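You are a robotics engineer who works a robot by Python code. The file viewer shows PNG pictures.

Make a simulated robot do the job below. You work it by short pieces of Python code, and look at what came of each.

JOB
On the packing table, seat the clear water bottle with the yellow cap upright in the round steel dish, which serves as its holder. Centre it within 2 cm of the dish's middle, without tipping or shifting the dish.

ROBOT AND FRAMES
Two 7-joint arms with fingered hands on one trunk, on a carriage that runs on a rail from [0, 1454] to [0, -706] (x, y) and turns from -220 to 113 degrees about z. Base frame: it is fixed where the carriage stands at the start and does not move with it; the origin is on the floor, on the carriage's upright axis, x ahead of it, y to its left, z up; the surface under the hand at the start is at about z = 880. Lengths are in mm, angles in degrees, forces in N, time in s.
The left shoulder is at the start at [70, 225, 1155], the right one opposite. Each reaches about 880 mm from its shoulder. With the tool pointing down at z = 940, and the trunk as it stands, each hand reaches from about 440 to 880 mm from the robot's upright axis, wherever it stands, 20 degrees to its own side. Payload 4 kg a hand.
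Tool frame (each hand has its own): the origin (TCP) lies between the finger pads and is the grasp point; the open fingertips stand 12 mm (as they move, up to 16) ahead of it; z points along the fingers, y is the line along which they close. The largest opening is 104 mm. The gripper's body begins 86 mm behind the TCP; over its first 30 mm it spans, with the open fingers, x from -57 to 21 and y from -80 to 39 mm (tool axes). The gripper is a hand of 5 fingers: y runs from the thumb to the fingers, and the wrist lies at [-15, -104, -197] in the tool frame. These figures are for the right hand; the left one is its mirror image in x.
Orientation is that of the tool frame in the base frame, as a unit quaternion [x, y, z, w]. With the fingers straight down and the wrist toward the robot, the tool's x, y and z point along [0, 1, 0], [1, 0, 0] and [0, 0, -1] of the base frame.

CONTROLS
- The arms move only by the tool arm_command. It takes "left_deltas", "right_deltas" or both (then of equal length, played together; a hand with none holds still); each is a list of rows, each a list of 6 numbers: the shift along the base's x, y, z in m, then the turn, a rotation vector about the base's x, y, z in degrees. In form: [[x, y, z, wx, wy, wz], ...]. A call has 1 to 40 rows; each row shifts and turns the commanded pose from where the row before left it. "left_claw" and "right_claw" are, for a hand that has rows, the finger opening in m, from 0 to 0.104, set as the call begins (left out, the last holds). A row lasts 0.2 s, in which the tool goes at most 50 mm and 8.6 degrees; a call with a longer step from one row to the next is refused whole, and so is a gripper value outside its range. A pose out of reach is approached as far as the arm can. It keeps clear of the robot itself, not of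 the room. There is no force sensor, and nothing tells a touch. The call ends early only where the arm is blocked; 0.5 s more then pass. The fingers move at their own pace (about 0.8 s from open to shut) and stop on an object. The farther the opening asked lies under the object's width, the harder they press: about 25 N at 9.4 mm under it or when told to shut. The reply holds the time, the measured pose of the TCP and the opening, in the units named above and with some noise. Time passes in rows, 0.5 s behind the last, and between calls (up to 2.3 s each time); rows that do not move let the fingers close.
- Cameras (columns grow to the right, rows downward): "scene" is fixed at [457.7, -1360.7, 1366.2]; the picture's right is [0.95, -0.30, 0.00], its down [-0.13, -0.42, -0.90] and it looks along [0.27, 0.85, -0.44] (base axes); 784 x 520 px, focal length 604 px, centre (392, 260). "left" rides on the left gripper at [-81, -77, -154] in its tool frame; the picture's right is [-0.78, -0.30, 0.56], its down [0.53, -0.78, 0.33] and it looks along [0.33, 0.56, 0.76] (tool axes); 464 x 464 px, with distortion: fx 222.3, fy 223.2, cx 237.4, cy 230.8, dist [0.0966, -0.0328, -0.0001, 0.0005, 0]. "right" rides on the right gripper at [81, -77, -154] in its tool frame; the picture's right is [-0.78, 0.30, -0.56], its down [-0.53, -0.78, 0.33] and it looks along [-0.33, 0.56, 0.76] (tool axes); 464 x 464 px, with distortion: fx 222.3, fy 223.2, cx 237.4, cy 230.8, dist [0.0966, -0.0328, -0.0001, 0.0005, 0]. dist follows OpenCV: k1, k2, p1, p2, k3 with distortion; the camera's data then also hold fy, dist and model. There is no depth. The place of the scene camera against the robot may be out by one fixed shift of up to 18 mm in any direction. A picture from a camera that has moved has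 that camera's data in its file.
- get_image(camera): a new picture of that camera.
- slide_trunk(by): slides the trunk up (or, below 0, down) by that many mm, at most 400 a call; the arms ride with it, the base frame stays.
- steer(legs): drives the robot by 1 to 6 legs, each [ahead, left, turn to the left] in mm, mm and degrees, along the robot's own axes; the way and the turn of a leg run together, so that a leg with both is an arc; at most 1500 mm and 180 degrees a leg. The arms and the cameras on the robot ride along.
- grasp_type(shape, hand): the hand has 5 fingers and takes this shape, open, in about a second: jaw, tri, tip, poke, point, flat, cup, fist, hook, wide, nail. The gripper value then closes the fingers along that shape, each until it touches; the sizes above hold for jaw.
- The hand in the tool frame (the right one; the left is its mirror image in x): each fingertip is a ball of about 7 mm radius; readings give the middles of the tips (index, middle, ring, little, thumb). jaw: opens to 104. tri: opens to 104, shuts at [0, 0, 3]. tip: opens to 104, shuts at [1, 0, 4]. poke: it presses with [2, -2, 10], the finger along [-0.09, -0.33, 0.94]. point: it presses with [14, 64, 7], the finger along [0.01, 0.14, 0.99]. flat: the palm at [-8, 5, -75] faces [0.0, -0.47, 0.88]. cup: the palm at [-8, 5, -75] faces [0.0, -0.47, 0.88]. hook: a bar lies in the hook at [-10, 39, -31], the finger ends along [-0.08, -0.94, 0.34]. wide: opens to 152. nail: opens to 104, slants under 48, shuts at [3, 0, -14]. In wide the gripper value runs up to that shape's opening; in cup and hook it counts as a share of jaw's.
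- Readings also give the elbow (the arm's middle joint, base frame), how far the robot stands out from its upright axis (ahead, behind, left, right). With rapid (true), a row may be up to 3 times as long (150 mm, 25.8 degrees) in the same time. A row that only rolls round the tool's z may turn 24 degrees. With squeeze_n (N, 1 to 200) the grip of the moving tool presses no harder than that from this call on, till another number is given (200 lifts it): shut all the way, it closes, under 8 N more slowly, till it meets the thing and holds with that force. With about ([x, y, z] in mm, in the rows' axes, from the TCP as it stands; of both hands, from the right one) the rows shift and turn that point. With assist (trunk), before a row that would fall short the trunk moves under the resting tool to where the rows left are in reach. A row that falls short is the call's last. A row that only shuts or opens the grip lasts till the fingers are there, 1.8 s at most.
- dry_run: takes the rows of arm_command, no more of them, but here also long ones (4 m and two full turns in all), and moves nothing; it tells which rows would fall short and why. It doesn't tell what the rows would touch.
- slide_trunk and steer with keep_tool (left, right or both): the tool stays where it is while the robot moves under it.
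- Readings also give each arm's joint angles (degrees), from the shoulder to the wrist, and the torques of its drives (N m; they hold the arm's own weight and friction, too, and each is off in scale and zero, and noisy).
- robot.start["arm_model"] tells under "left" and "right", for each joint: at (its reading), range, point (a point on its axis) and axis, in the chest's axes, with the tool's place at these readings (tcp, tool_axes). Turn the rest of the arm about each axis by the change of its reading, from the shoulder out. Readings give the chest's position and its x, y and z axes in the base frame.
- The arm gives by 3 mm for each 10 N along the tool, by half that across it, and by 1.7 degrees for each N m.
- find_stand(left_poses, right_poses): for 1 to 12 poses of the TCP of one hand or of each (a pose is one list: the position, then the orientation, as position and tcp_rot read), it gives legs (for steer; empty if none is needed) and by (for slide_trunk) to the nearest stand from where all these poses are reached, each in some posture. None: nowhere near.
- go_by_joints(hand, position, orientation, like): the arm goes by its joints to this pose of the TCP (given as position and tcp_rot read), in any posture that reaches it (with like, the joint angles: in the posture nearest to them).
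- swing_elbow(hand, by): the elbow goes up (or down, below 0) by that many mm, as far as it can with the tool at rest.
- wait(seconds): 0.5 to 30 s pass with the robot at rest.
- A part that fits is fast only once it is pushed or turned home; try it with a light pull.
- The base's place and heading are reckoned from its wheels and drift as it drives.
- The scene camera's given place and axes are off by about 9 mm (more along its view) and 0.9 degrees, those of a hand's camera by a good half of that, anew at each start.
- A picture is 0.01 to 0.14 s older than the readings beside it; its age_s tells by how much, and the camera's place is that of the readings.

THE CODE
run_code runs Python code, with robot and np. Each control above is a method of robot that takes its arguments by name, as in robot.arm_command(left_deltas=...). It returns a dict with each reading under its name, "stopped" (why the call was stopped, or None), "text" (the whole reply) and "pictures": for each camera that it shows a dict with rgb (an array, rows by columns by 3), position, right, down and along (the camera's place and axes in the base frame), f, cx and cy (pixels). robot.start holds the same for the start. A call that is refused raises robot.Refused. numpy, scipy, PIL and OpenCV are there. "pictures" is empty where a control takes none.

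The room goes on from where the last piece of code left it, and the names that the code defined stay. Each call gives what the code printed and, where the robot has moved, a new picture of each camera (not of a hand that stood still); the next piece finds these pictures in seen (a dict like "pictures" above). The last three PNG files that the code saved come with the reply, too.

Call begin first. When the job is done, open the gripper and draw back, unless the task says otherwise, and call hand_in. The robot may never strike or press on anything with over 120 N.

Request:
begin()

```text
The code runs in /workdir/runs/start0.
t: 0.0
left_position: [484.6, 15.3, 1118.5]
left_tcp_rot: [0.707, 0.707, 0.0, 0.0]
left_grip_width: 103.8
left_shape: jaw
left_fingertips: [[-6.0, 58.1, 3.1], [10.7, 59.0, 4.4], [28.3, 60.0, 0.0], [43.0, 56.7, -19.3], [0.2, -59.3, 2.2]]
left_joint angles: [100.3, 22.3, -71.6, 112.7, 69.5, -105.8, 83.5]
left_joint torques: [17.34, 0.2, 9.89, -1.29, -0.89, 0.11, 0.03]
left_elbow: [382.6, 339.4, 1218.8]
right_position: [458.9, -424.5, 1208.7]
right_tcp_rot: [0.708, 0.707, 0.0, 0.001]
right_grip_width: 103.5
right_shape: jaw
right_fingertips: [[6.2, 58.0, 3.0], [-11.6, 58.9, 4.2], [-28.0, 59.1, -0.3], [-43.2, 57.0, -18.5], [0.1, -58.7, 1.8]]
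right_joint angles: [77.1, 69.3, -23.0, 104.6, -101.3, 111.7, -156.5]
right_joint torques: [10.11, 2.82, 5.18, -0.01, -0.21, -0.81, -0.08]
right_elbow: [198.4, -540.5, 1144.6]
trunk travel left (down, up): [-650.0, 290.0]
robot x, y, heading: [0.3, -2.6, 0.1]
stands out: [561.0, 228.0, 1674.0, 926.0]
chest position: [0.5, -0.2, 1155.2]
chest axes: [[1.0, 0.0, 0.0], [0.0, 1.0, 0.0], [0.0, 0.0, 1.0]]
at 0 s; pictures: scene, right, left
```

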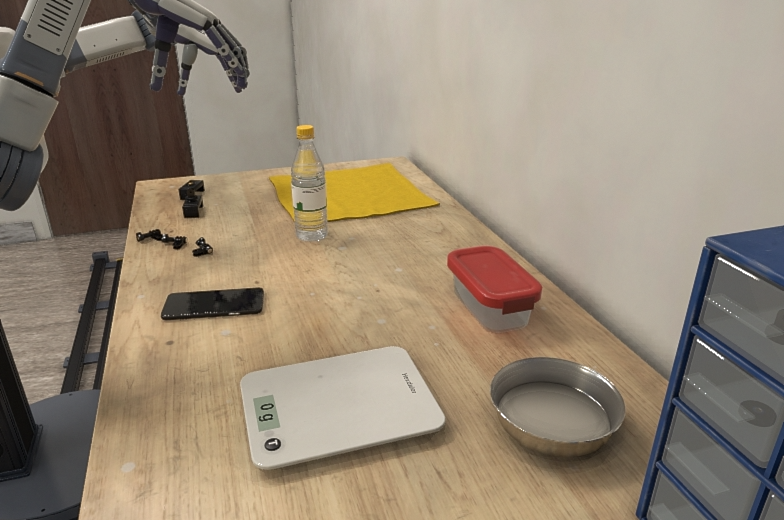

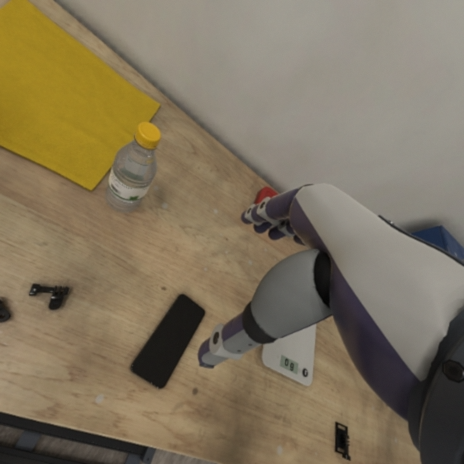

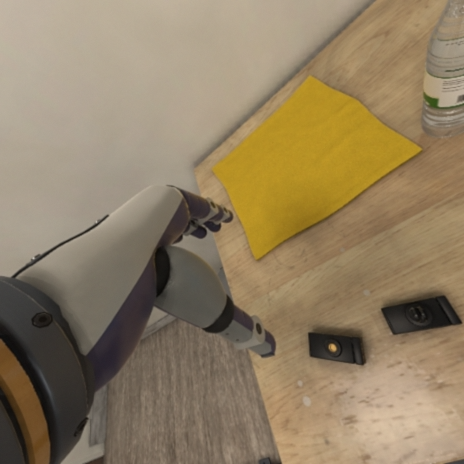

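```python
import json
s=robot.start
print(s.keys())
for k,v in s.items():
    if k not in ('pictures',):
        print(k, v if len(str(v))<3000 else str(v)[:3000])
for c,p in s['pictures'].items():
    print(c,{k:v for k,v in p.items() if k!='rgb'})
from PIL import Image
Image.fromarray(s['pictures']['scene']['rgb']).resize((1568,1040),Image.LANCZOS).save('scene0.png')
Image.fromarray(s['pictures']['right']['rgb']).resize((1160,1160),Image.LANCZOS).save('right0.png')
```

```text
dict_keys(['stopped', 'text', 't', 'left_position', 'left_tcp_rot', 'left_grip_width', 'left_shape', 'left_fingertips', 'left_joint angles', 'left_joint torques', 'left_elbow', 'right_position', 'right_tcp_rot', 'right_grip_width', 'right_shape', 'right_fingertips', 'right_joint angles', 'right_joint torques', 'right_elbow', 'trunk travel left (down, up)', 'robot x, y, heading', 'stands out', 'chest position', 'chest axes', 'pictures', 'arm_model'])
stopped None
text t: 0.0
left_position: [484.6, 15.3, 1118.5]
left_tcp_rot: [0.707, 0.707, 0.0, 0.0]
left_grip_width: 103.8
left_shape: jaw
left_fingertips: [[-6.0, 58.1, 3.1], [10.7, 59.0, 4.4], [28.3, 60.0, 0.0], [43.0, 56.7, -19.3], [0.2, -59.3, 2.2]]
left_joint angles: [100.3, 22.3, -71.6, 112.7, 69.5, -105.8, 83.5]
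left_joint torques: [17.34, 0.2, 9.89, -1.29, -0.89, 0.11, 0.03]
left_elbow: [382.6, 339.4, 1218.8]
right_position: [458.9, -424.5, 1208.7]
right_tcp_rot: [0.708, 0.707, 0.0, 0.001]
right_grip_width: 103.5
right_shape: jaw
right_fingertips: [[6.2, 58.0, 3.0], [-11.6, 58.9, 4.2], [-28.0, 59.1, -0.3], [-43.2, 57.0, -18.5], [0.1, -58.7, 1.8]]
right_joint angles: [77.1, 69.3, -23.0, 104.6, -101.3, 111.7, -156.5]
right_joint torques: [10.11, 2.82, 5.18, -0.01, -0.21, -0.81, -0.08]
right_elbow: [198.4, -540.5, 1144.6]
trunk travel left (down, up): [-650.0, 290.0]
robot x, y, heading: [0.3, -2.6, 0.1]
stands out: [561.0, 228.0, 1674.0, 926.0]
chest position: [0.5, -0.2, 1155.2]
chest axes: [[1.0, 0.0, 0.0], [0.0, 1.0, 0.0], [0.0, 0.0, 1.0]]
t 0.0
left_position [484.6, 15.3, 1118.5]
left_tcp_rot [0.707, 0.707, 0.0, 0.0]
left_grip_width 103.8
left_shape jaw
left_fingertips [[-6.0, 58.1, 3.1], [10.7, 59.0, 4.4], [28.3, 60.0, 0.0], [43.0, 56.7, -19.3], [0.2, -59.3, 2.2]]
left_joint angles [100.3, 22.3, -71.6, 112.7, 69.5, -105.8, 83.5]
left_joint torques [17.34, 0.2, 9.89, -1.29, -0.89, 0.11, 0.03]
left_elbow [382.6, 339.4, 1218.8]
right_position [458.9, -424.5, 1208.7]
right_tcp_rot [0.708, 0.707, 0.0, 0.001]
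right_grip_width 103.5
right_shape jaw
right_fingertips [[6.2, 58.0, 3.0], [-11.6, 58.9, 4.2], [-28.0, 59.1, -0.3], [-43.2, 57.0, -18.5], [0.1, -58.7, 1.8]]
right_joint angles [77.1, 69.3, -23.0, 104.6, -101.3, 111.7, -156.5]
right_joint torques [10.11, 2.82, 5.18, -0.01, -0.21, -0.81, -0.08]
right_elbow [198.4, -540.5, 1144.6]
trunk travel left (down, up) [-650.0, 290.0]
robot x, y, heading [0.3, -2.6, 0.1]
stands out [561.0, 228.0, 1674.0, 926.0]
chest position [0.5, -0.2, 1155.2]
chest axes [[1.0, 0.0, 0.0], [0.0, 1.0, 0.0], [0.0, 0.0, 1.0]]
arm_model {'left': {'at': [100.29, 22.35, -71.56, 112.72, 69.53, -105.78, 83.51], 'range': [[-66.0, 170.0], [-23.0, 147.0], [-147.0, 147.0], [2.0, 144.0], [-164.0, 164.0], [-115.0, 115.0], [-172.0, 172.0]], 'point': [[70.0, 155.0, 0.0], [70.0, 225.0, 0.0], [162.8, 263.8, 16.9], [385.3, 336.7, 63.7], [396.6, 239.0, 98.6], [380.0, 31.0, 160.1], [413.1, 31.0, 116.2]], 'axis': [[0.0, -1.0, 0.0], [-0.1787, 0.0, 0.9839], [-0.91, -0.3802, -0.1653], [0.2879, -0.2925, -0.9119], [0.0763, 0.9562, -0.2827], [-0.7936, -0.1134, -0.5978], [-0.6016, -0.0002, 0.7988]], 'slides': [False, False, False, False, False, False, False], 'tcp': [484.4, 16.0, -37.1], 'tool_axes': [[-0.0005, 1.0, 0.0], [1.0, 0.0005, -0.0002], [-0.0002, 0.0, -1.0]]}, 'right': {'at': [77.06, 69.34, -23.02, 104.62, -101.33, 111.7, -156.55], 'range': [[-66.0, 170.0], [-23.0, 147.0], [-147.0, 147.0], [2.0, 144.0], [-164.0, 164.0], [-115.0, 115.0], [-172.0, 172.0]], 'point': [[70.0, -155.0, 0.0], [70.0, -225.0, 0.0], [105.0, -320.5, -8.1], [198.1, -540.4, -10.6], [254.5, -519.9, 74.8], [354.1, -439.5, 250.8], [387.2, -439.5, 206.9]], 'axis': [[0.0, -1.0, 0.0], [-0.2239, 0.0, -0.9746], [0.3439, -0.9357, -0.079], [-0.7517, -0.3247, 0.574], [0.4577, 0.3697, 0.8086], [-0.3178, 0.9174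, -0.2395], [0.6023, 0.0002, -0.7982]], 'slides': [False, False, False, False, False, False, False], 'tcp': [458.7, -424.5, 53.6], 'tool_axes': [[-0.0001, 1.0, 0.0002], [1.0, 0.0001, 0.0007], [0.0007, 0.0002, -1.0]]}}
scene {'position': array([  457.7, -1360.7,  1366.2]), 'right': array([ 0.9532, -0.3025,  0.    ]), 'down': array([-0.1341, -0.4227, -0.8963]), 'along': array([ 0.2711,  0.8543, -0.4434]), 'f': 604.1, 'cx': 392.0, 'cy': 260.0, 'age_s': 0.062}
right {'position': array([ 382.4, -343.8, 1362.2]), 'right': array([ 0.2952, -0.7761,  0.5573]), 'down': array([-0.7772, -0.5343, -0.3324]), 'along': array([ 0.5558, -0.3349, -0.7609]), 'f': 222.3, 'cx': 237.4, 'cy': 230.8, 'fy': 223.2, 'dist': array([ 0.0966, -0.0328, -0.0001,  0.0005,  0.    ]), 'model': 'radial', 'age_s': 0.042}
left {'position': array([ 407.4,  -65.1, 1271.2]), 'right': array([-0.2964, -0.7763, -0.5563]), 'down': array([-0.7768,  0.5349, -0.3324]), 'along': array([ 0.5557,  0.3336, -0.7615]), 'f': 222.3, 'cx': 237.4, 'cy': 230.8, 'fy': 223.2, 'dist': array([ 0.0966, -0.0328, -0.0001,  0.0005,  0.    ]), 'model': 'radial', 'age_s': 0.036}
at 0 s; pictures: scene0.png, right0.png
```

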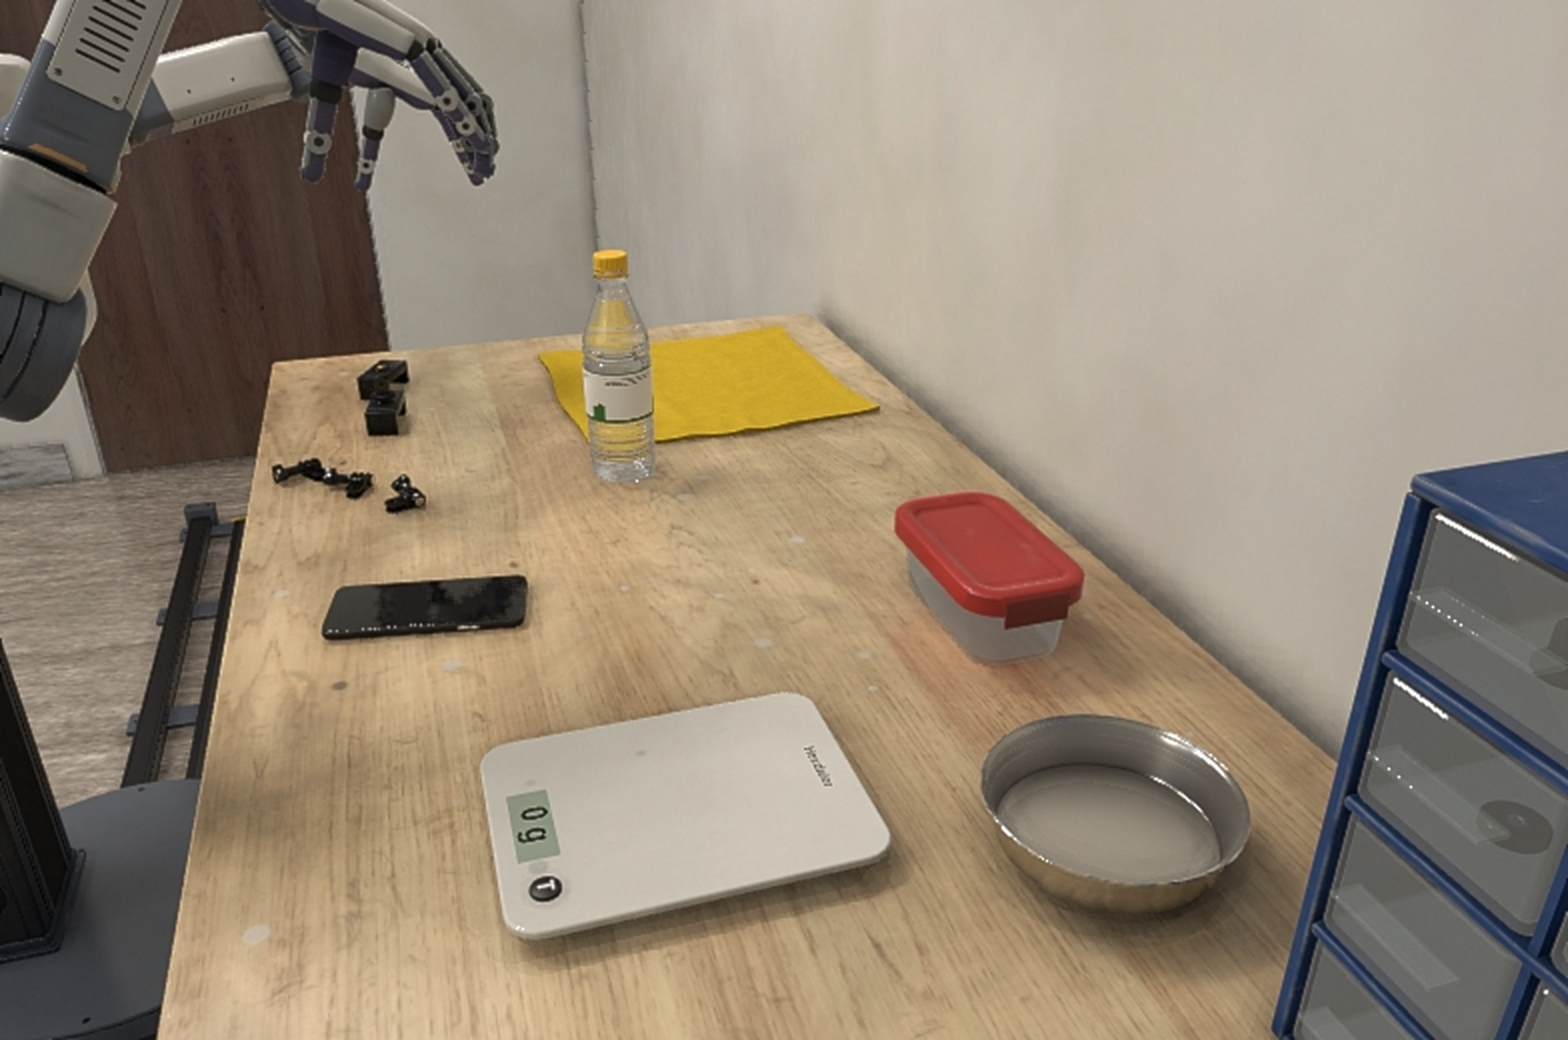

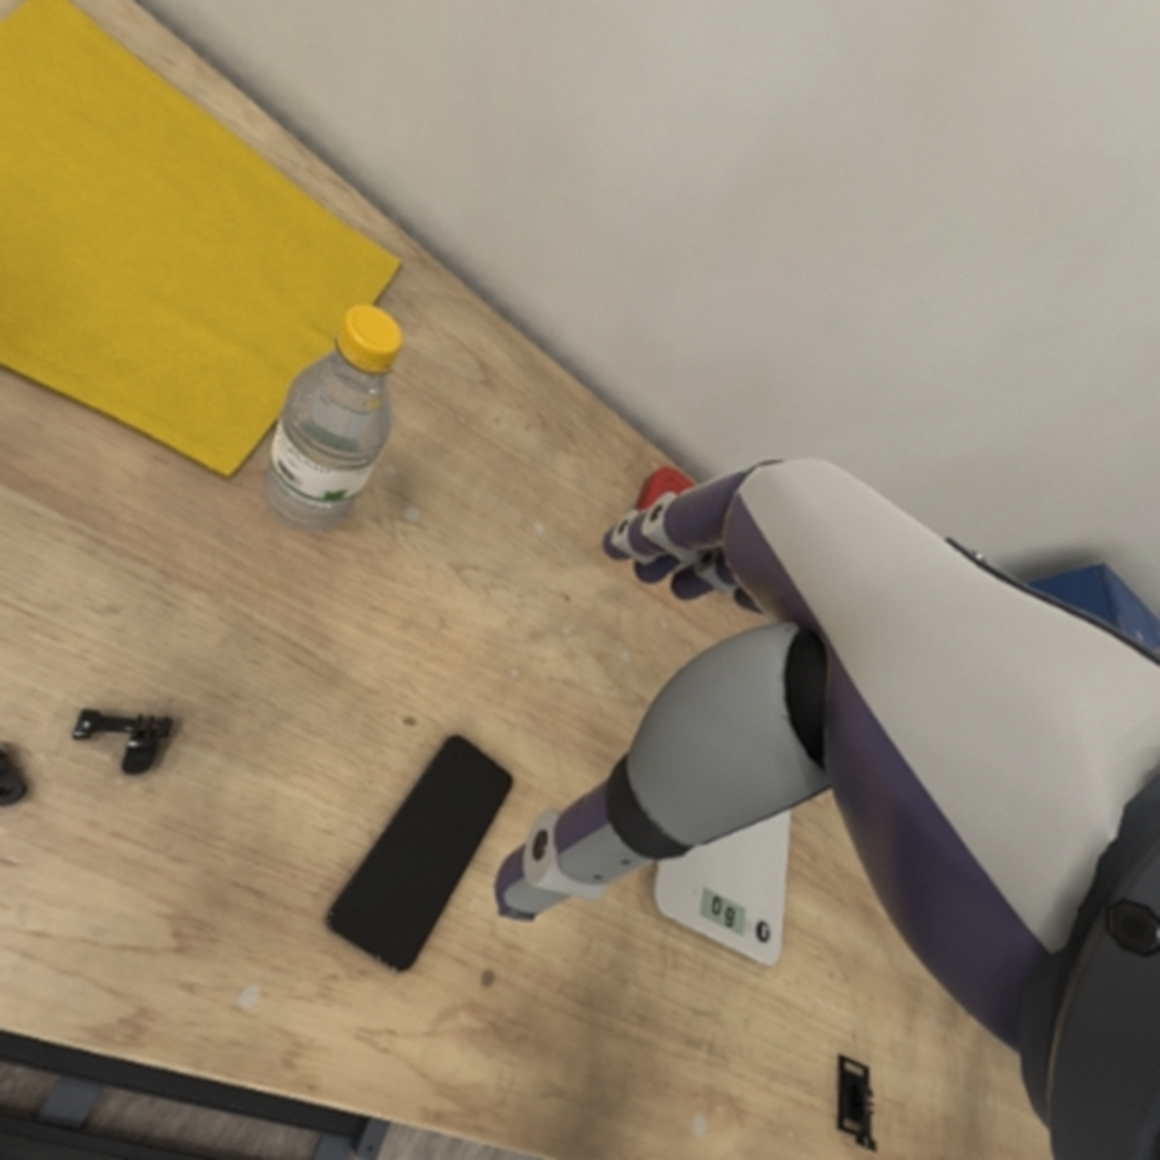

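```python
import cv2
from scipy.spatial.transform import Rotation as Rot
from PIL import ImageDraw
def ray(p,u,v):
    if 'dist' in p:
        K=np.array([[p['f'],0,p['cx']],[0,p['fy'],p['cy']],[0,0,1]])
        x,y=cv2.undistortPointsIter(np.array([[[u,v]]],float),K,np.array(p['dist']),None,None,(3,100,1e-9))[0,0]
    else:
        x,y=(u-p['cx'])/p['f'],(v-p['cy'])/p['f']
    d=np.array(p['right'])*x+np.array(p['down'])*y+np.array(p['along'])
    return np.array(p['position'],float),d/np.linalg.norm(d)
def proj(p,X):
    X=np.atleast_2d(np.array(X,float))-p['position']
    c=np.stack([X@p['right'],X@p['down'],X@p['along']],1)
    x,y=c[:,0]/c[:,2],c[:,1]/c[:,2]
    if 'dist' in p:
        k1,k2,p1,p2,k3=p['dist'];r2=x*x+y*y;f=1+k1*r2+k2*r2*r2+k3*r2**3
        x,y=x*f+2*p1*x*y+p2*(r2+2*x*x),y*f+p1*(r2+2*y*y)+2*p2*x*y
        return np.stack([x*p['f']+p['cx'],y*p['fy']+p['cy']],1)
    return np.stack([x*p['f']+p['cx'],y*p['f']+p['cy']],1)
def onz(p,u,v,z):
    o,d=ray(p,u,v);return o+d*(z-o[2])/d[2]
def tri(obs):
    A=np.zeros((3,3));b=np.zeros(3);rs=[]
    for p,u,v in obs:
        o,d=ray(p,u,v);M=np.eye(3)-np.outer(d,d);A+=M;b+=M@o;rs.append((o,M))
    X=np.linalg.solve(A,b)
    return X.round(1),[round(float(np.linalg.norm(M@(X-o))),1) for o,M in rs]
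def crop(p,box,s,name):
    im=Image.fromarray(p['rgb']).crop(box);im=im.resize((im.width*s,im.height*s),Image.BICUBIC);im.save(name);return im
P0=s['pictures'];S0,R0,L0=P0['scene'],P0['right'],P0['left']
print('cap top',tri([(S0,305,127),(R0,149,131)]))
print('cloth corner',tri([(S0,439,203.5),(R0,160,105),(L0,310,75)]))
print('cloth near corner',tri([(R0,92,190),(L0,422,149)]))
print('spot',tri([(S0,169,342.5),(R0,195,391)]))
print('spot',tri([(S0,398.5,270),(R0,215.5,211)]))
print('spot',tri([(S0,128,467),(R0,279.5,450)]))
print('bottle base',onz(S0,312,234,880),onz(R0,124,198,880),onz(L0,441,120,880))
for z in (910,920,930):
    print(z,[onz(S0,u,v,z).round() for u,v in [(490,390),(625,410),(545,357),(575,443)]])
print('box',[onz(S0,u,v,940).round() for u,v in [(447,255),(495,246),(541,290),(490,306)]])
print('cab',[onz(S0,u,v,880).round() for u,v in [(638,517)]])
print('wall edge',[onz(S0,u,v,880).round() for u,v in [(409,157),(668,381)]])
print('front edge',[onz(S0,u,v,880).round() for u,v in [(136,181),(80,519)]])
print('scale',[onz(S0,u,v,895).round() for u,v in [(240,375),(402,346),(446,425),(255,468)]])
```

```text
cap top (array([ 634.3, -280.3, 1096.4]), [2.1, 2.1])
cloth corner (array([ 930.6, -208.1,  888.8]), [1.5, 3.7, 2.2])
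cloth near corner (array([ 615.1, -230. ,  884.8]), [3.1, 3.1])
spot (array([ 370.4, -588.5,  885.2]), [3.1, 3.1])
spot (array([ 749.2, -472.9,  882.5]), [2.7, 2.7])
spot (array([ 331.1, -820. ,  884.5]), [3.7, 3.7])
bottle base [ 638.62200722 -264.71017155  880.        ] [ 635.48890909 -281.10138918  880.        ] [ 646.43404364 -275.72388132  880.        ]
910 [array([ 742., -849.,  910.]), array([ 872., -927.,  910.]), array([ 839., -809.,  910.]), array([ 789., -956.,  910.])]
920 [array([ 736., -860.,  920.]), array([ 863., -937.,  920.]), array([ 831., -821.,  920.]), array([ 782., -965.,  920.])]
930 [array([ 730., -871.,  930.]), array([ 854., -946.,  930.]), array([ 822., -834.,  930.]), array([ 775., -973.,  930.])]
box [array([ 809., -549.,  940.]), array([ 898., -541.,  940.]), array([ 894., -698.,  940.]), array([ 804., -717.,  940.])]
cab [array([  813., -1036.,   880.])]
wall edge [array([994., 175., 880.]), array([ 988., -868.,  880.])]
front edge [array([286., 186., 880.]), array([ 294., -874.,  880.])]
scale [array([ 462., -708.,  895.]), array([ 679., -710.,  895.]), array([ 677., -873.,  895.]), array([ 463., -874.,  895.])]
at 0 s; pictures: none, as the robot has not moved
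```

```python
from scipy.optimize import least_squares
AM=s['arm_model']
def fk(hand,q,chest=(0,0,1155)):
    m=AM[hand];R=np.eye(3);t=np.zeros(3);pts=[]
    for i in range(7):
        p=np.array(m['point'][i]);a=np.array(m['axis'][i]);a=a/np.linalg.norm(a)
        pts.append(R@p+t+chest)
        Ri=Rot.from_rotvec(a*np.radians(q[i]-m['at'][i])).as_matrix()
        t=R@(p-Ri@p)+t;R=R@Ri
    T=np.array(m['tool_axes']).T
    return R@np.array(m['tcp'])+t+chest,R@T,np.array(pts)
def side(a,pitch=0):
    a=np.radians(a);p=np.radians(pitch)
    z=np.array([np.cos(a)*np.cos(p),np.sin(a)*np.cos(p),-np.sin(p)]);y=np.array([np.sin(a),-np.cos(a),0]);x=np.cross(y,z)
    return np.stack([x,y,z],1)
def ik(hand,P,R,q0,chest,w=0.02):
    lo,hi=np.array(AM[hand]['range']).T
    def f(q):
        p,r,_=fk(hand,q,chest)
        return np.r_[p-P,Rot.from_matrix(r@R.T).as_rotvec()*300,w*(q-q0)]
    r=least_squares(f,np.clip(q0,lo+1,hi-1),bounds=(lo,hi))
    return r.x,np.linalg.norm(r.fun[:6])
rng=np.random.default_rng(0)
lo,hi=np.array(AM['right']['range']).T
for name,P,a,ch in [('bottle',[636,-279,990],45,(0,-380,1155)),('dish',[800,-895,995],10,(0,-380,1155))]:
    print(name)
    for k in range(10):
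        q,e=ik('right',np.array(P),side(a,10),rng.uniform(lo,hi)*0.7,np.array(ch))
        if e<1: 
            pts=fk('right',q,np.array(ch))[2];print(q.round(),'elbow',pts[3].round(),'wrist',pts[5].round())
crop(S0,(470,330,660,480),6,'dish.png');crop(S0,(260,110,360,260),7,'bottle.png')
o,d=ray(S0,707,240);print('cab top',o+d*(813-o[0])/d[0])
```

```text
bottle
[ 60.  12. -81.  98. 161.  76. -14.] elbow [ 362. -658.  987.] wrist [ 423. -344. 1010.]
[ 15. -23. -26.  98. -40. -42. 105.] elbow [ 166. -464.  860.] wrist [ 423. -344. 1009.]
[ 15. -23. -26.  98. -40. -42. 105.] elbow [ 166. -464.  860.] wrist [ 423. -344. 1009.]
[  81.   11. -105.   98.   -6.  -80. -172.] elbow [ 402. -652. 1097.] wrist [ 423. -344. 1010.]
[  81.   11. -105.   98.   -6.  -80. -172.] elbow [ 402. -652. 1097.] wrist [ 423. -344. 1010.]
[ 15. -23. -26.  98. 140.  42. -75.] elbow [ 166. -464.  860.] wrist [ 423. -344. 1010.]
dish
[ 44.  11.  25.  64.  -7. -27.  81.] elbow [ 315. -681.  931.] wrist [ 588. -826. 1014.]
[ 41.  22.   8.  64. -11. -28. 105.] elbow [ 293. -733.  931.] wrist [ 588. -826. 1015.]
[ 41.  21.   8.  64. -11. -28. 105.] elbow [ 293. -732.  931.] wrist [ 588. -826. 1014.]
[ 53.  -0.  48.  64.   1. -26.  46.] elbow [ 350. -618.  961.] wrist [ 588. -826. 1014.]
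[  75.   53.  -90.   64.   -9.  -38. -172.] elbow [ 281. -866. 1098.] wrist [ 588. -826. 1014.]
[ 41.  29.  -5.  64. -13. -30. 122.] elbow [ 280. -771.  944.] wrist [ 588. -826. 1015.]
cab top [  813.         -1033.91951008  1175.93081576]
at 0 s; pictures: dish.png, bottle.png
```

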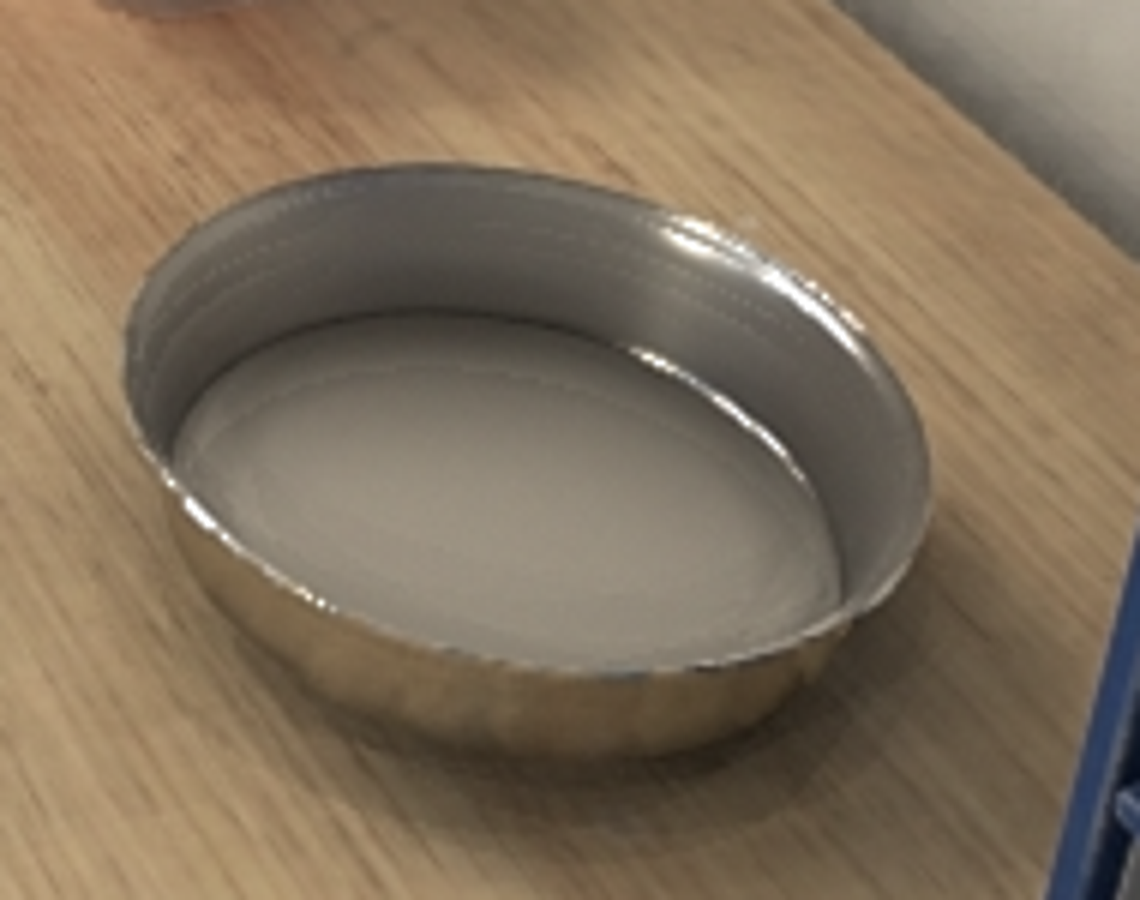

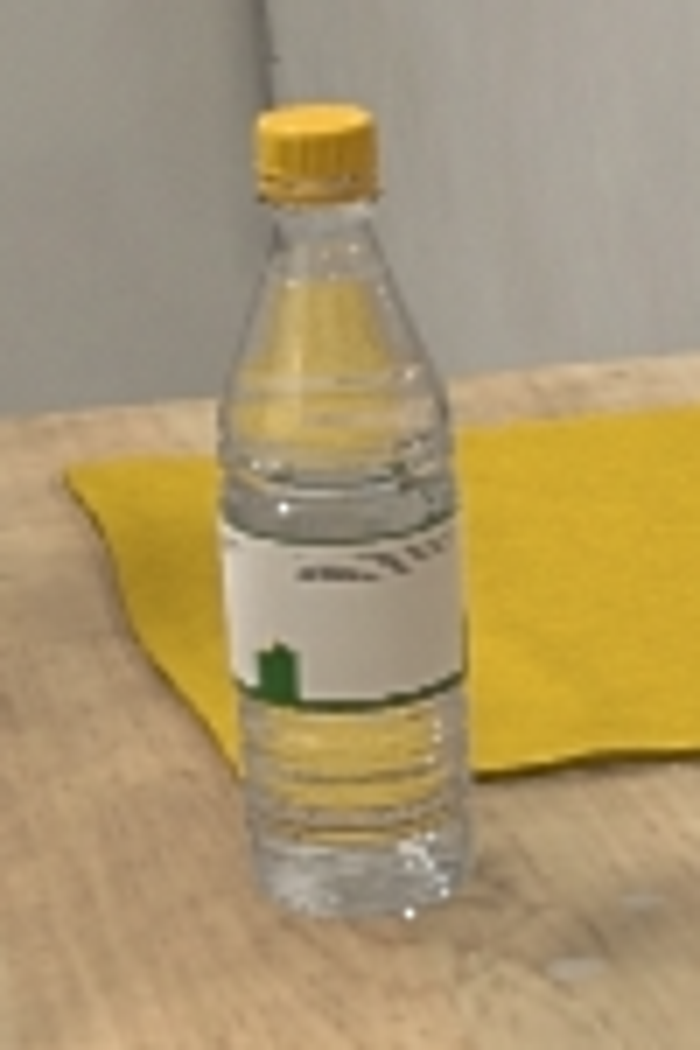

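```python
st={'r':s}
def upd(r,show=True):
    st['r']=r
    if show:
        for k in ('stopped','t','right_position','right_tcp_rot','right_grip_width','right_joint angles','right_elbow','left_position','robot x, y, heading','chest position'):
            print(k,r.get(k),end='; ')
        print()
    return r
def pose(h):
    r=st['r'];return np.array(r[h+'_position'],float),Rot.from_quat(r[h+'_tcp_rot']).as_matrix()
def rows(P0,R0,P1,R1,step=30,ang=6,ease=True):
    d=np.array(P1,float)-P0;w=np.degrees(Rot.from_matrix(R1@R0.T).as_rotvec())
    n=int(max(1,np.ceil(np.linalg.norm(d)/step),np.ceil(np.linalg.norm(w)/ang)))
    wt=np.ones(n)
    if ease and n>=2: wt=np.r_[0.33,0.67,np.ones(n-1),0.67,0.33]
    wt/=wt.sum()
    return [list(map(float,np.r_[d*k/1000,w*k])) for k in wt]
def move(h,P=None,R=None,step=30,ang=6,show=True,**kw):
    P0,R0=pose(h)
    P=P0 if P is None else P;R=R0 if R is None else R
    rw=rows(P0,R0,P,R,step,ang)
    for i in range(0,len(rw),40):
        r=upd(robot.arm_command(**{h+'_deltas':rw[i:i+40]},**kw),show)
        if r['stopped']:print(r['text']);break
    return r
def dry(h,P,R):
    P0,R0=pose(h)
    return robot.dry_run(**{h+'_deltas':rows(P0,R0,P,R,40,8)})['text']
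upd(robot.slide_trunk(by=110))
print(dry('right',[560,-800,1250],pose('right')[1]))
```

```text
stopped None; t 1.9; right_position [458.5, -422.9, 1317.2]; right_tcp_rot [0.708, 0.707, 0.0, 0.001]; right_grip_width 103.5; right_joint angles [77.4, 69.3, -23.3, 104.6, -101.3, 111.8, -156.5]; right_elbow [197.8, -540.0, 1256.7]; left_position [484.3, 16.2, 1226.2]; robot x, y, heading [0.3, -2.6, 0.1]; chest position [0.7, 0.5, 1262.9]; 
right hand would fall short: row 4, 5, 6, 7, 8, 9, 10, 11, 12, 13 (row 4: joint 7 at its end (1 is at the shoulder); short by 9.0 mm and 0.0 degrees; no clear posture reaches the last pose from here; with assist the robot looks for a place from which the rows are in reach)
right fingertips at the last pose, as now bent (base frame): [[618.0, -796.0, 1249.0], [619.0, -813.0, 1248.0], [619.0, -830.0, 1252.0], [617.0, -845.0, 1271.0], [501.0, -802.0, 1249.0]]
at 2 s; pictures: scene, right, left
```

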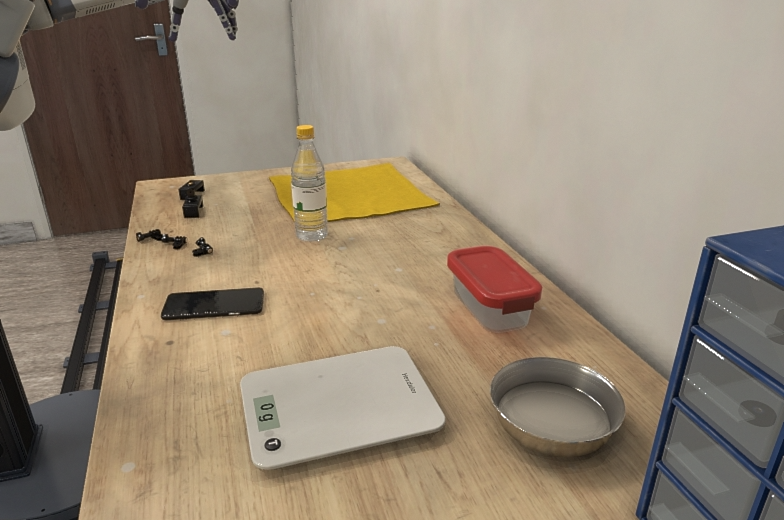

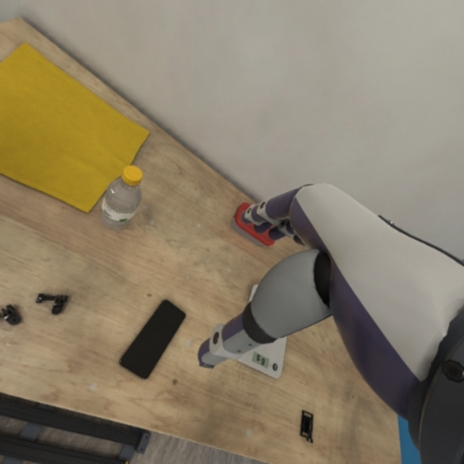

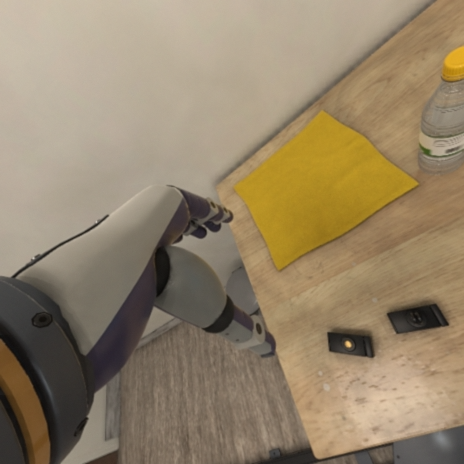

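```python
S1,R1,L1=seen['scene'],seen['right'],seen['left']
def camat(h,P,R):
    sg=1 if h=='right' else -1
    # exact mount from the start picture
    p=P0[h];Ps=np.array(s[h+'_position']);Rs=Rot.from_quat(s[h+'_tcp_rot']).as_matrix()
    c=dict(p);c['position']=np.array(P)+R@Rs.T@(p['position']-Ps)
    for k in('right','down','along'):c[k]=R@Rs.T@p[k]
    return c
ch=np.array([0,0,1263.])
for P,a,pt in [([600,-700,1180],-30,50),([560,-700,1180],-30,60),([560,-720,1150],-40,60),([560,-720,1150],-40,45)]:
    R=side(a,pt);q,e=ik('right',np.array(P),R,np.array([50,40,0,70,-20,-30,110.]),ch)
    print(P,a,pt,q.round(),round(e,1),fk('right',q,ch)[2][[3,5]].round().tolist(),proj(camat('right',P,R),[800,-895,900]).round())
for name,P,a,pt,cy in [('pre',[540,-335,1000],30,15,-100),('bottle',[636,-279,990],30,15,-100),('bottle',[636,-279,990],30,15,0),('dish',[800,-895,995],15,15,-600),('dish',[800,-895,995],15,15,-700)]:
    for q3 in (-40,0,20):
        c=np.array([0,cy,1263.])
        q,e=ik('right',np.array(P),side(a,pt),np.array([30,20,q3,80,-10,-30,105.]),c)
        print(name,cy,q.round(),round(e,1),fk('right',q,c)[2][[3,5]].round().tolist())
```

```text
[600, -700, 1180] -30 50 [ 55.  39.   5.  70. -20. -95.  95.] 0.0 [[296.0, -441.0, 1128.0], [532.0, -540.0, 1321.0]] [[141. 273.]]
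[560, -700, 1180] -30 60 [  56.   42.    4.   71.  -17. -104.   87.] 0.0 [[288.0, -456.0, 1140.0], [516.0, -554.0, 1343.0]] [[ 91. 261.]]
[560, -720, 1150] -40 60 [  58.   40.    5.   62.  -25. -102.   95.] 0.0 [[301.0, -444.0, 1142.0], [542.0, -568.0, 1313.0]] [[ 60. 289.]]
[560, -720, 1150] -40 45 [ 46.  38.  11.  76. -27. -94. 103.] 0.0 [[275.0, -436.0, 1092.0], [512.0, -543.0, 1279.0]] [[114. 312.]]
pre -100 [-12.  17.  -6. 126. -22. -40. 116.] 0.0 [[24.0, -420.0, 939.0], [319.0, -342.0, 1037.0]]
pre -100 [-12.  10.  -3. 126. -17. -38. 106.] 0.0 [[19.0, -385.0, 932.0], [319.0, -342.0, 1037.0]]
pre -100 [-12.   8.  -1. 126. -15. -38. 102.] 0.0 [[18.0, -370.0, 929.0], [319.0, -342.0, 1037.0]]
bottle -100 [  6.  12. -16. 108. -29. -43. 122.] 0.0 [[126.0, -387.0, 933.0], [415.0, -286.0, 1027.0]]
bottle -100 [  4.   2.  -8. 108. -25. -38. 107.] 0.0 [[115.0, -333.0, 925.0], [415.0, -286.0, 1027.0]]
bottle -100 [  4.  -2.  -5. 108. -23. -36. 101.] 0.0 [[112.0, -312.0, 925.0], [415.0, -286.0, 1027.0]]
bottle 0 [  4.  23.  -8. 107. -14. -36. 119.] 0.0 [[112.0, -355.0, 951.0], [415.0, -286.0, 1027.0]]
bottle 0 [  3.  16.  -2. 107.  -9. -35. 107.] 0.0 [[109.0, -319.0, 938.0], [415.0, -286.0, 1027.0]]
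bottle 0 [  3.  13.   0. 107.  -7. -34. 101.] 0.0 [[109.0, -303.0, 934.0], [415.0, -286.0, 1027.0]]
dish -600 [ 34.  14. -18.  70. -38. -40. 140.] 0.0 [[271.0, -900.0, 998.0], [585.0, -844.0, 1032.0]]
dish -600 [ 32.   1.   2.  70. -42. -31. 122.] 0.0 [[268.0, -832.0, 986.0], [585.0, -844.0, 1032.0]]
dish -600 [ 33.  -5.  12.  70. -42. -27. 112.] 0.0 [[271.0, -797.0, 989.0], [585.0, -844.0, 1032.0]]
dish -700 [ 37.   7. -28.  68. -44. -49. 149.] 0.0 [[287.0, -959.0, 1003.0], [585.0, -844.0, 1032.0]]
dish -700 [ 33.  -3. -10.  68. -54. -41. 138.] 0.0 [[273.0, -903.0, 990.0], [585.0, -844.0, 1032.0]]
dish -700 [ 33.  -9.  -1.  68. -58. -35. 132.] 0.0 [[268.0, -872.0, 991.0], [585.0, -844.0, 1032.0]]
at 2 s; pictures: none, as the robot has not moved
```

```python
Pt=np.array([600,-700,1200.]);Rt=side(-30,50)
qt,e=ik('right',Pt,Rt,np.array([55,39,5,70,-20,-95,95.]),ch)
qa=np.array(st['r']['right_joint angles'])
path=[fk('right',qa+(qt-qa)*u,ch) for u in np.linspace(0,1,11)]
for p,r,pts in path:print(p.round(),pts[3].round(),pts[5].round())
if min(p[0][2] for p in path)>1180 and max(p[0][0] for p in path)<800:
    upd(robot.go_by_joints(hand='right',position=Pt.tolist(),orientation=Rot.from_matrix(Rt).as_quat().tolist(),like=qt.tolist()))
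```

```text
[ 459. -424. 1317.] [ 198. -540. 1253.] [ 354. -439. 1515.]
[ 516. -351. 1374.] [ 213. -534. 1245.] [ 371. -450. 1512.]
[ 544. -308. 1465.] [ 227. -526. 1236.] [ 388. -462. 1506.]
[ 551. -318. 1565.] [ 240. -518. 1227.] [ 406. -474. 1498.]
[ 550. -385. 1641.] [ 252. -509. 1216.] [ 424. -486. 1486.]
[ 554. -489. 1664.] [ 263. -499. 1205.] [ 443. -498. 1471.]
[ 567. -596. 1629.] [ 273. -489. 1193.] [ 461. -509. 1452.]
[ 586. -679. 1545.] [ 282. -478. 1181.] [ 480. -519. 1430.]
[ 603. -723. 1434.] [ 290. -467. 1168.] [ 498. -528. 1404.]
[ 610. -729. 1314.] [ 297. -455. 1154.] [ 516. -535. 1374.]
[ 600. -700. 1200.] [ 302. -442. 1141.] [ 532. -540. 1341.]
stopped None; t 7.9; right_position [601.0, -700.5, 1198.7]; right_tcp_rot [0.908, -0.243, 0.331, 0.089]; right_grip_width 103.6; right_joint angles [57.9, 38.0, 6.0, 69.5, -22.6, -95.0, 92.3]; right_elbow [304.0, -435.2, 1139.9]; left_position [484.4, 15.3, 1228.5]; robot x, y, heading [0.3, -2.6, 0.1]; chest position [0.6, -0.4, 1264.7];
at 8 s; pictures: scene, right
```

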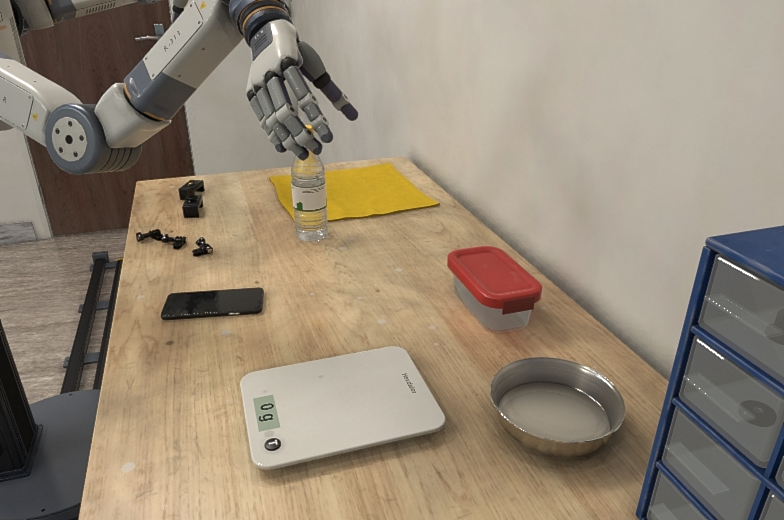

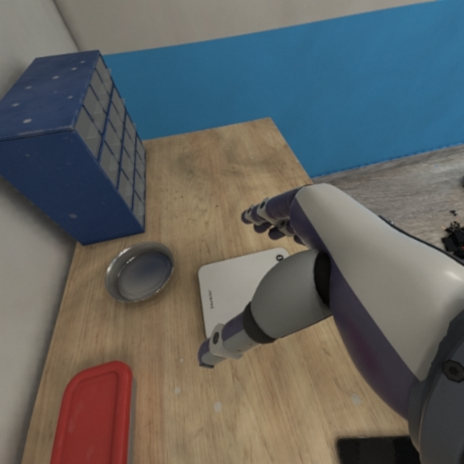

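```python
S2,R2=seen['scene'],seen['right']
crop(R2,(90,225,190,325),9,'d2.png')
print(dry('right',[650,-770,1110],side(-25,50)))
```

```text
every row is in reach
right fingertips at the last pose, as now bent (base frame): [[630.0, -825.0, 1113.0], [619.0, -820.0, 1101.0], [605.0, -814.0, 1093.0], [584.0, -802.0, 1098.0], [675.0, -717.0, 1110.0]]
at 8 s; pictures: scene, d2.png
```

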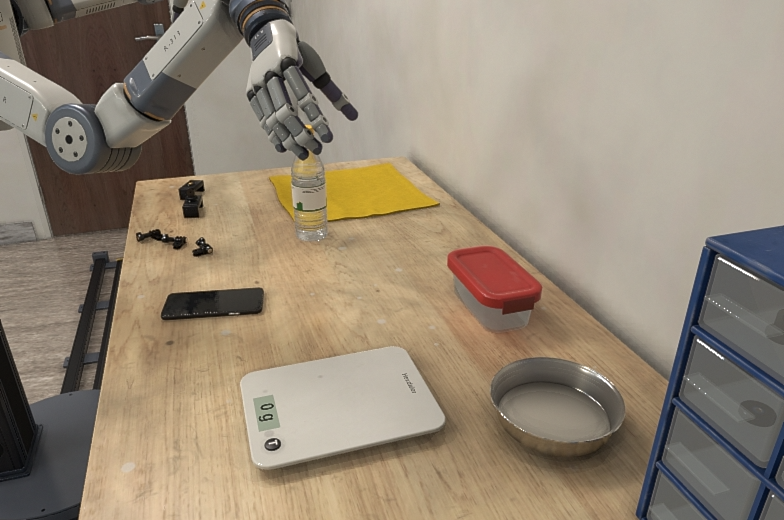

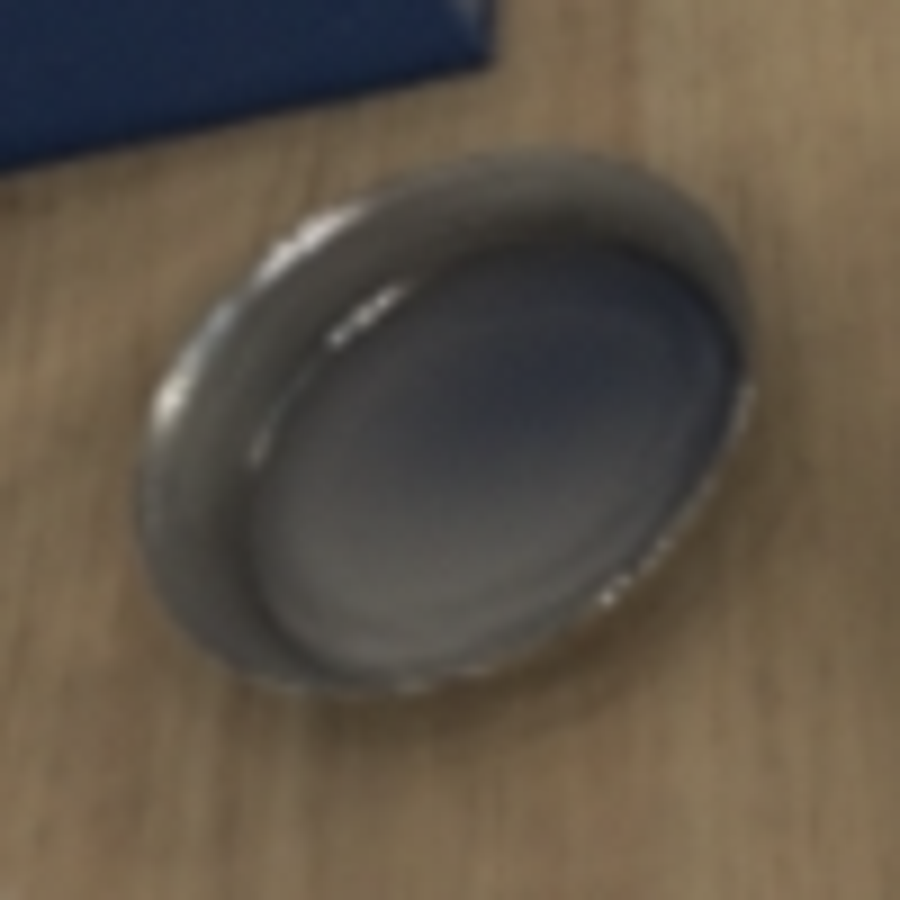

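```python
move('right',[660,-790,1090],side(-20,50))
S3,R3=seen['scene'],seen['right']
R3=robot.get_image(camera='right')['pictures']['right']
c=proj(R3,[798,-897,910])[0].round().astype(int);print(c)
b3=(c[0]-65,c[1]-65,c[0]+65,c[1]+65);print(b3);crop(R3,b3,7,'d3.png')
```

```text
stopped None; t 10.2; right_position [658.4, -790.2, 1090.9]; right_tcp_rot [0.925, -0.165, 0.338, 0.058]; right_grip_width 103.6; right_joint angles [67.5, 40.5, 5.0, 29.5, -19.3, -58.2, 91.8]; right_elbow [318.2, -446.0, 1183.7]; left_position [484.3, 15.3, 1228.5]; robot x, y, heading [0.3, -2.6, 0.1]; chest position [0.5, -0.5, 1264.7]; 
[164 269]
(np.int64(99), np.int64(204), np.int64(229), np.int64(334))
at 10 s; pictures: scene, right, d3.png
```

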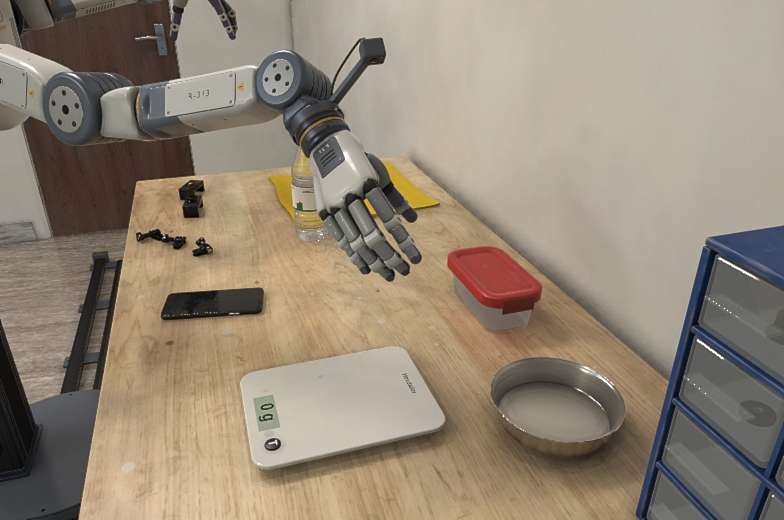

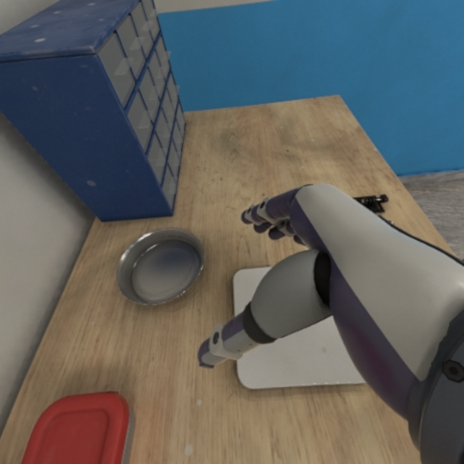

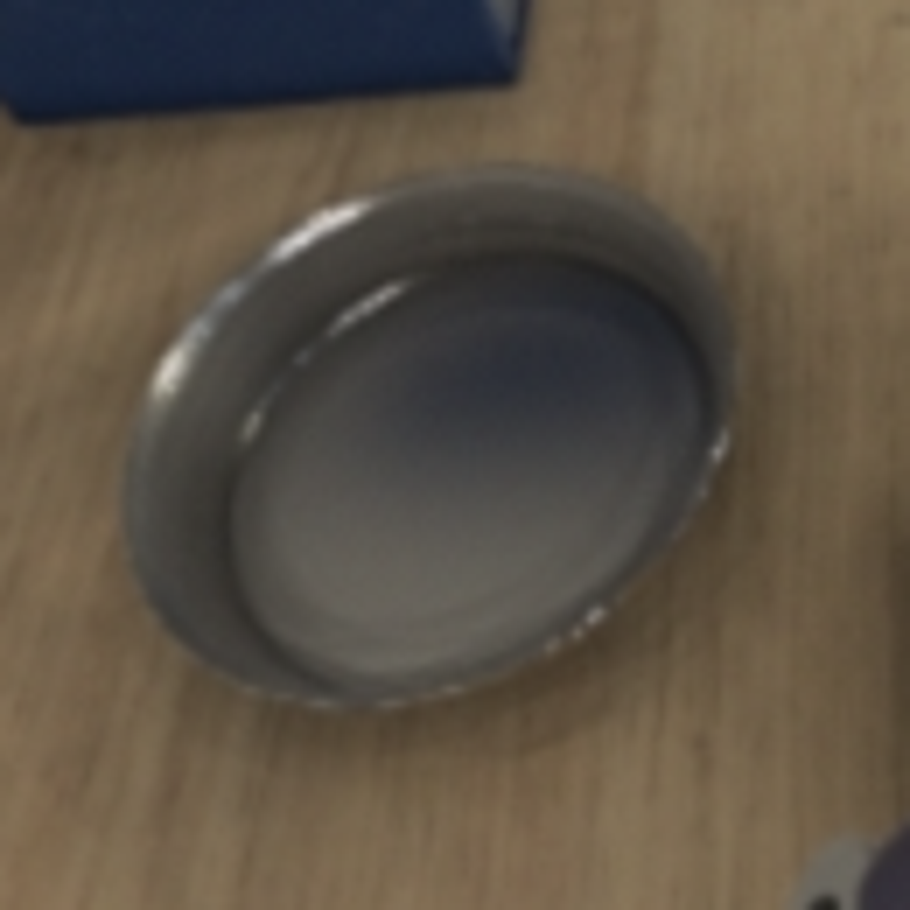

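```python
def un(pts,x0,y0,sc):return [(x0+x/sc-0.5,y0+y/sc-0.5) for x,y in pts]
rimS=un([(126,360),(150,270),(240,198),(420,162),(600,188),(760,255),(880,352),(932,480),(890,592),(780,650),(620,678),(450,657),(300,596),(170,485)],470,330,6)
rim2=un([(137,500),(155,395),(225,300),(330,208),(450,160),(550,146),(670,180),(735,260),(755,380),(710,495),(612,602),(480,675),(350,698),(230,668),(160,590)],90,225,9)
rim3=un([(125,500),(152,380),(230,283),(330,208),(500,163),(620,185),(700,255),(736,350),(725,450),(680,535),(598,620),(455,695),(330,709),(220,675),(148,600)],99,204,7)
floS=un([(174,455),(230,365),(330,320),(430,311),(560,330),(660,362),(770,440),(825,520),(840,590)],470,330,6)
flo3=un([(230,540),(250,425),(305,355),(400,288),(520,255),(620,275),(690,340),(712,420),(260,635),(320,688)],99,204,7)
def fitc(p,pts,z):
    X=np.array([onz(p,u,v,z)[:2] for u,v in pts]);A=np.c_[2*X,np.ones(len(X))]
    c=np.linalg.lstsq(A,(X**2).sum(1),rcond=None)[0];r=np.sqrt(c[2]+c[0]**2+c[1]**2)
    return np.round([c[0],c[1],r,np.std(np.linalg.norm(X-c[:2],axis=1))],1)
for z in (910,915,920,925):print(z,fitc(S0,rimS,z),fitc(R2,rim2,z),fitc(R3,rim3,z))
for z in (880,885,890):print('floor',z,fitc(S0,floS,z),fitc(R3,flo3,z))
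# bottle profile from scene
for nm,(xl,xr,y) in dict(captop=(256,376,120),capbot=(257,381,192),sh=(220,452,420),labtop=(221,461,520),labbot=(236,468,682),base=(252,472,870)).items():
    (ul,v),(ur,_)=un([(xl,y),(xr,y)],260,110,7)
    o,d=ray(S0,(ul+ur)/2,v);t=(-279-o[1])/d[1];X=o+d*t
    print(nm,X.round(),round((ur-ul)*((X-o)@S0['along'])/S0['f'],1))
print('cap',tri([(R0,149,131),(R1,132.5,174),(L1,461,61),(S0,304.6,126.6)]))
crop(R1,(90,155,160,240),10,'b1.png');crop(L1,(404,35,464,185),6,'b2.png')
```

```text
910 [ 8.110e+02 -8.811e+02  7.690e+01  7.000e-01] [ 8.078e+02 -9.143e+02  7.780e+01  9.000e-01] [ 8.052e+02 -9.136e+02  7.840e+01  6.000e-01]
915 [ 8.072e+02 -8.863e+02  7.600e+01  7.000e-01] [ 8.056e+02 -9.110e+02  7.700e+01  9.000e-01] [ 8.030e+02 -9.106e+02  7.730e+01  6.000e-01]
920 [ 8.033e+02 -8.916e+02  7.520e+01  7.000e-01] [ 8.034e+02 -9.078e+02  7.610e+01  9.000e-01] [ 8.008e+02 -9.077e+02  7.620e+01  6.000e-01]
925 [ 7.994e+02 -8.968e+02  7.430e+01  7.000e-01] [ 8.012e+02 -9.045e+02  7.530e+01  9.000e-01] [ 7.986e+02 -9.047e+02  7.500e+01  6.000e-01]
floor 880 [ 8.117e+02 -8.801e+02  6.460e+01  4.000e-01] [ 8.060e+02 -9.135e+02  6.630e+01  7.000e-01]
floor 885 [ 8.081e+02 -8.850e+02  6.390e+01  4.000e-01] [ 8.040e+02 -9.108e+02  6.540e+01  7.000e-01]
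floor 890 [ 8.044e+02 -8.900e+02  6.330e+01  4.000e-01] [ 8.019e+02 -9.081e+02  6.460e+01  7.000e-01]
captop [ 635. -279. 1098.] 31.0
capbot [ 635. -279. 1079.] 32.2
sh [ 636. -279. 1018.] 61.8
labtop [ 635. -279.  990.] 64.6
labbot [ 635. -279.  943.] 63.6
base [ 635. -279.  887.] 61.6
cap (array([ 633. , -279.6, 1095.6]), [1.0, 3.1, 1.6, 3.7])
at 10 s; pictures: b1.png, b2.png
```

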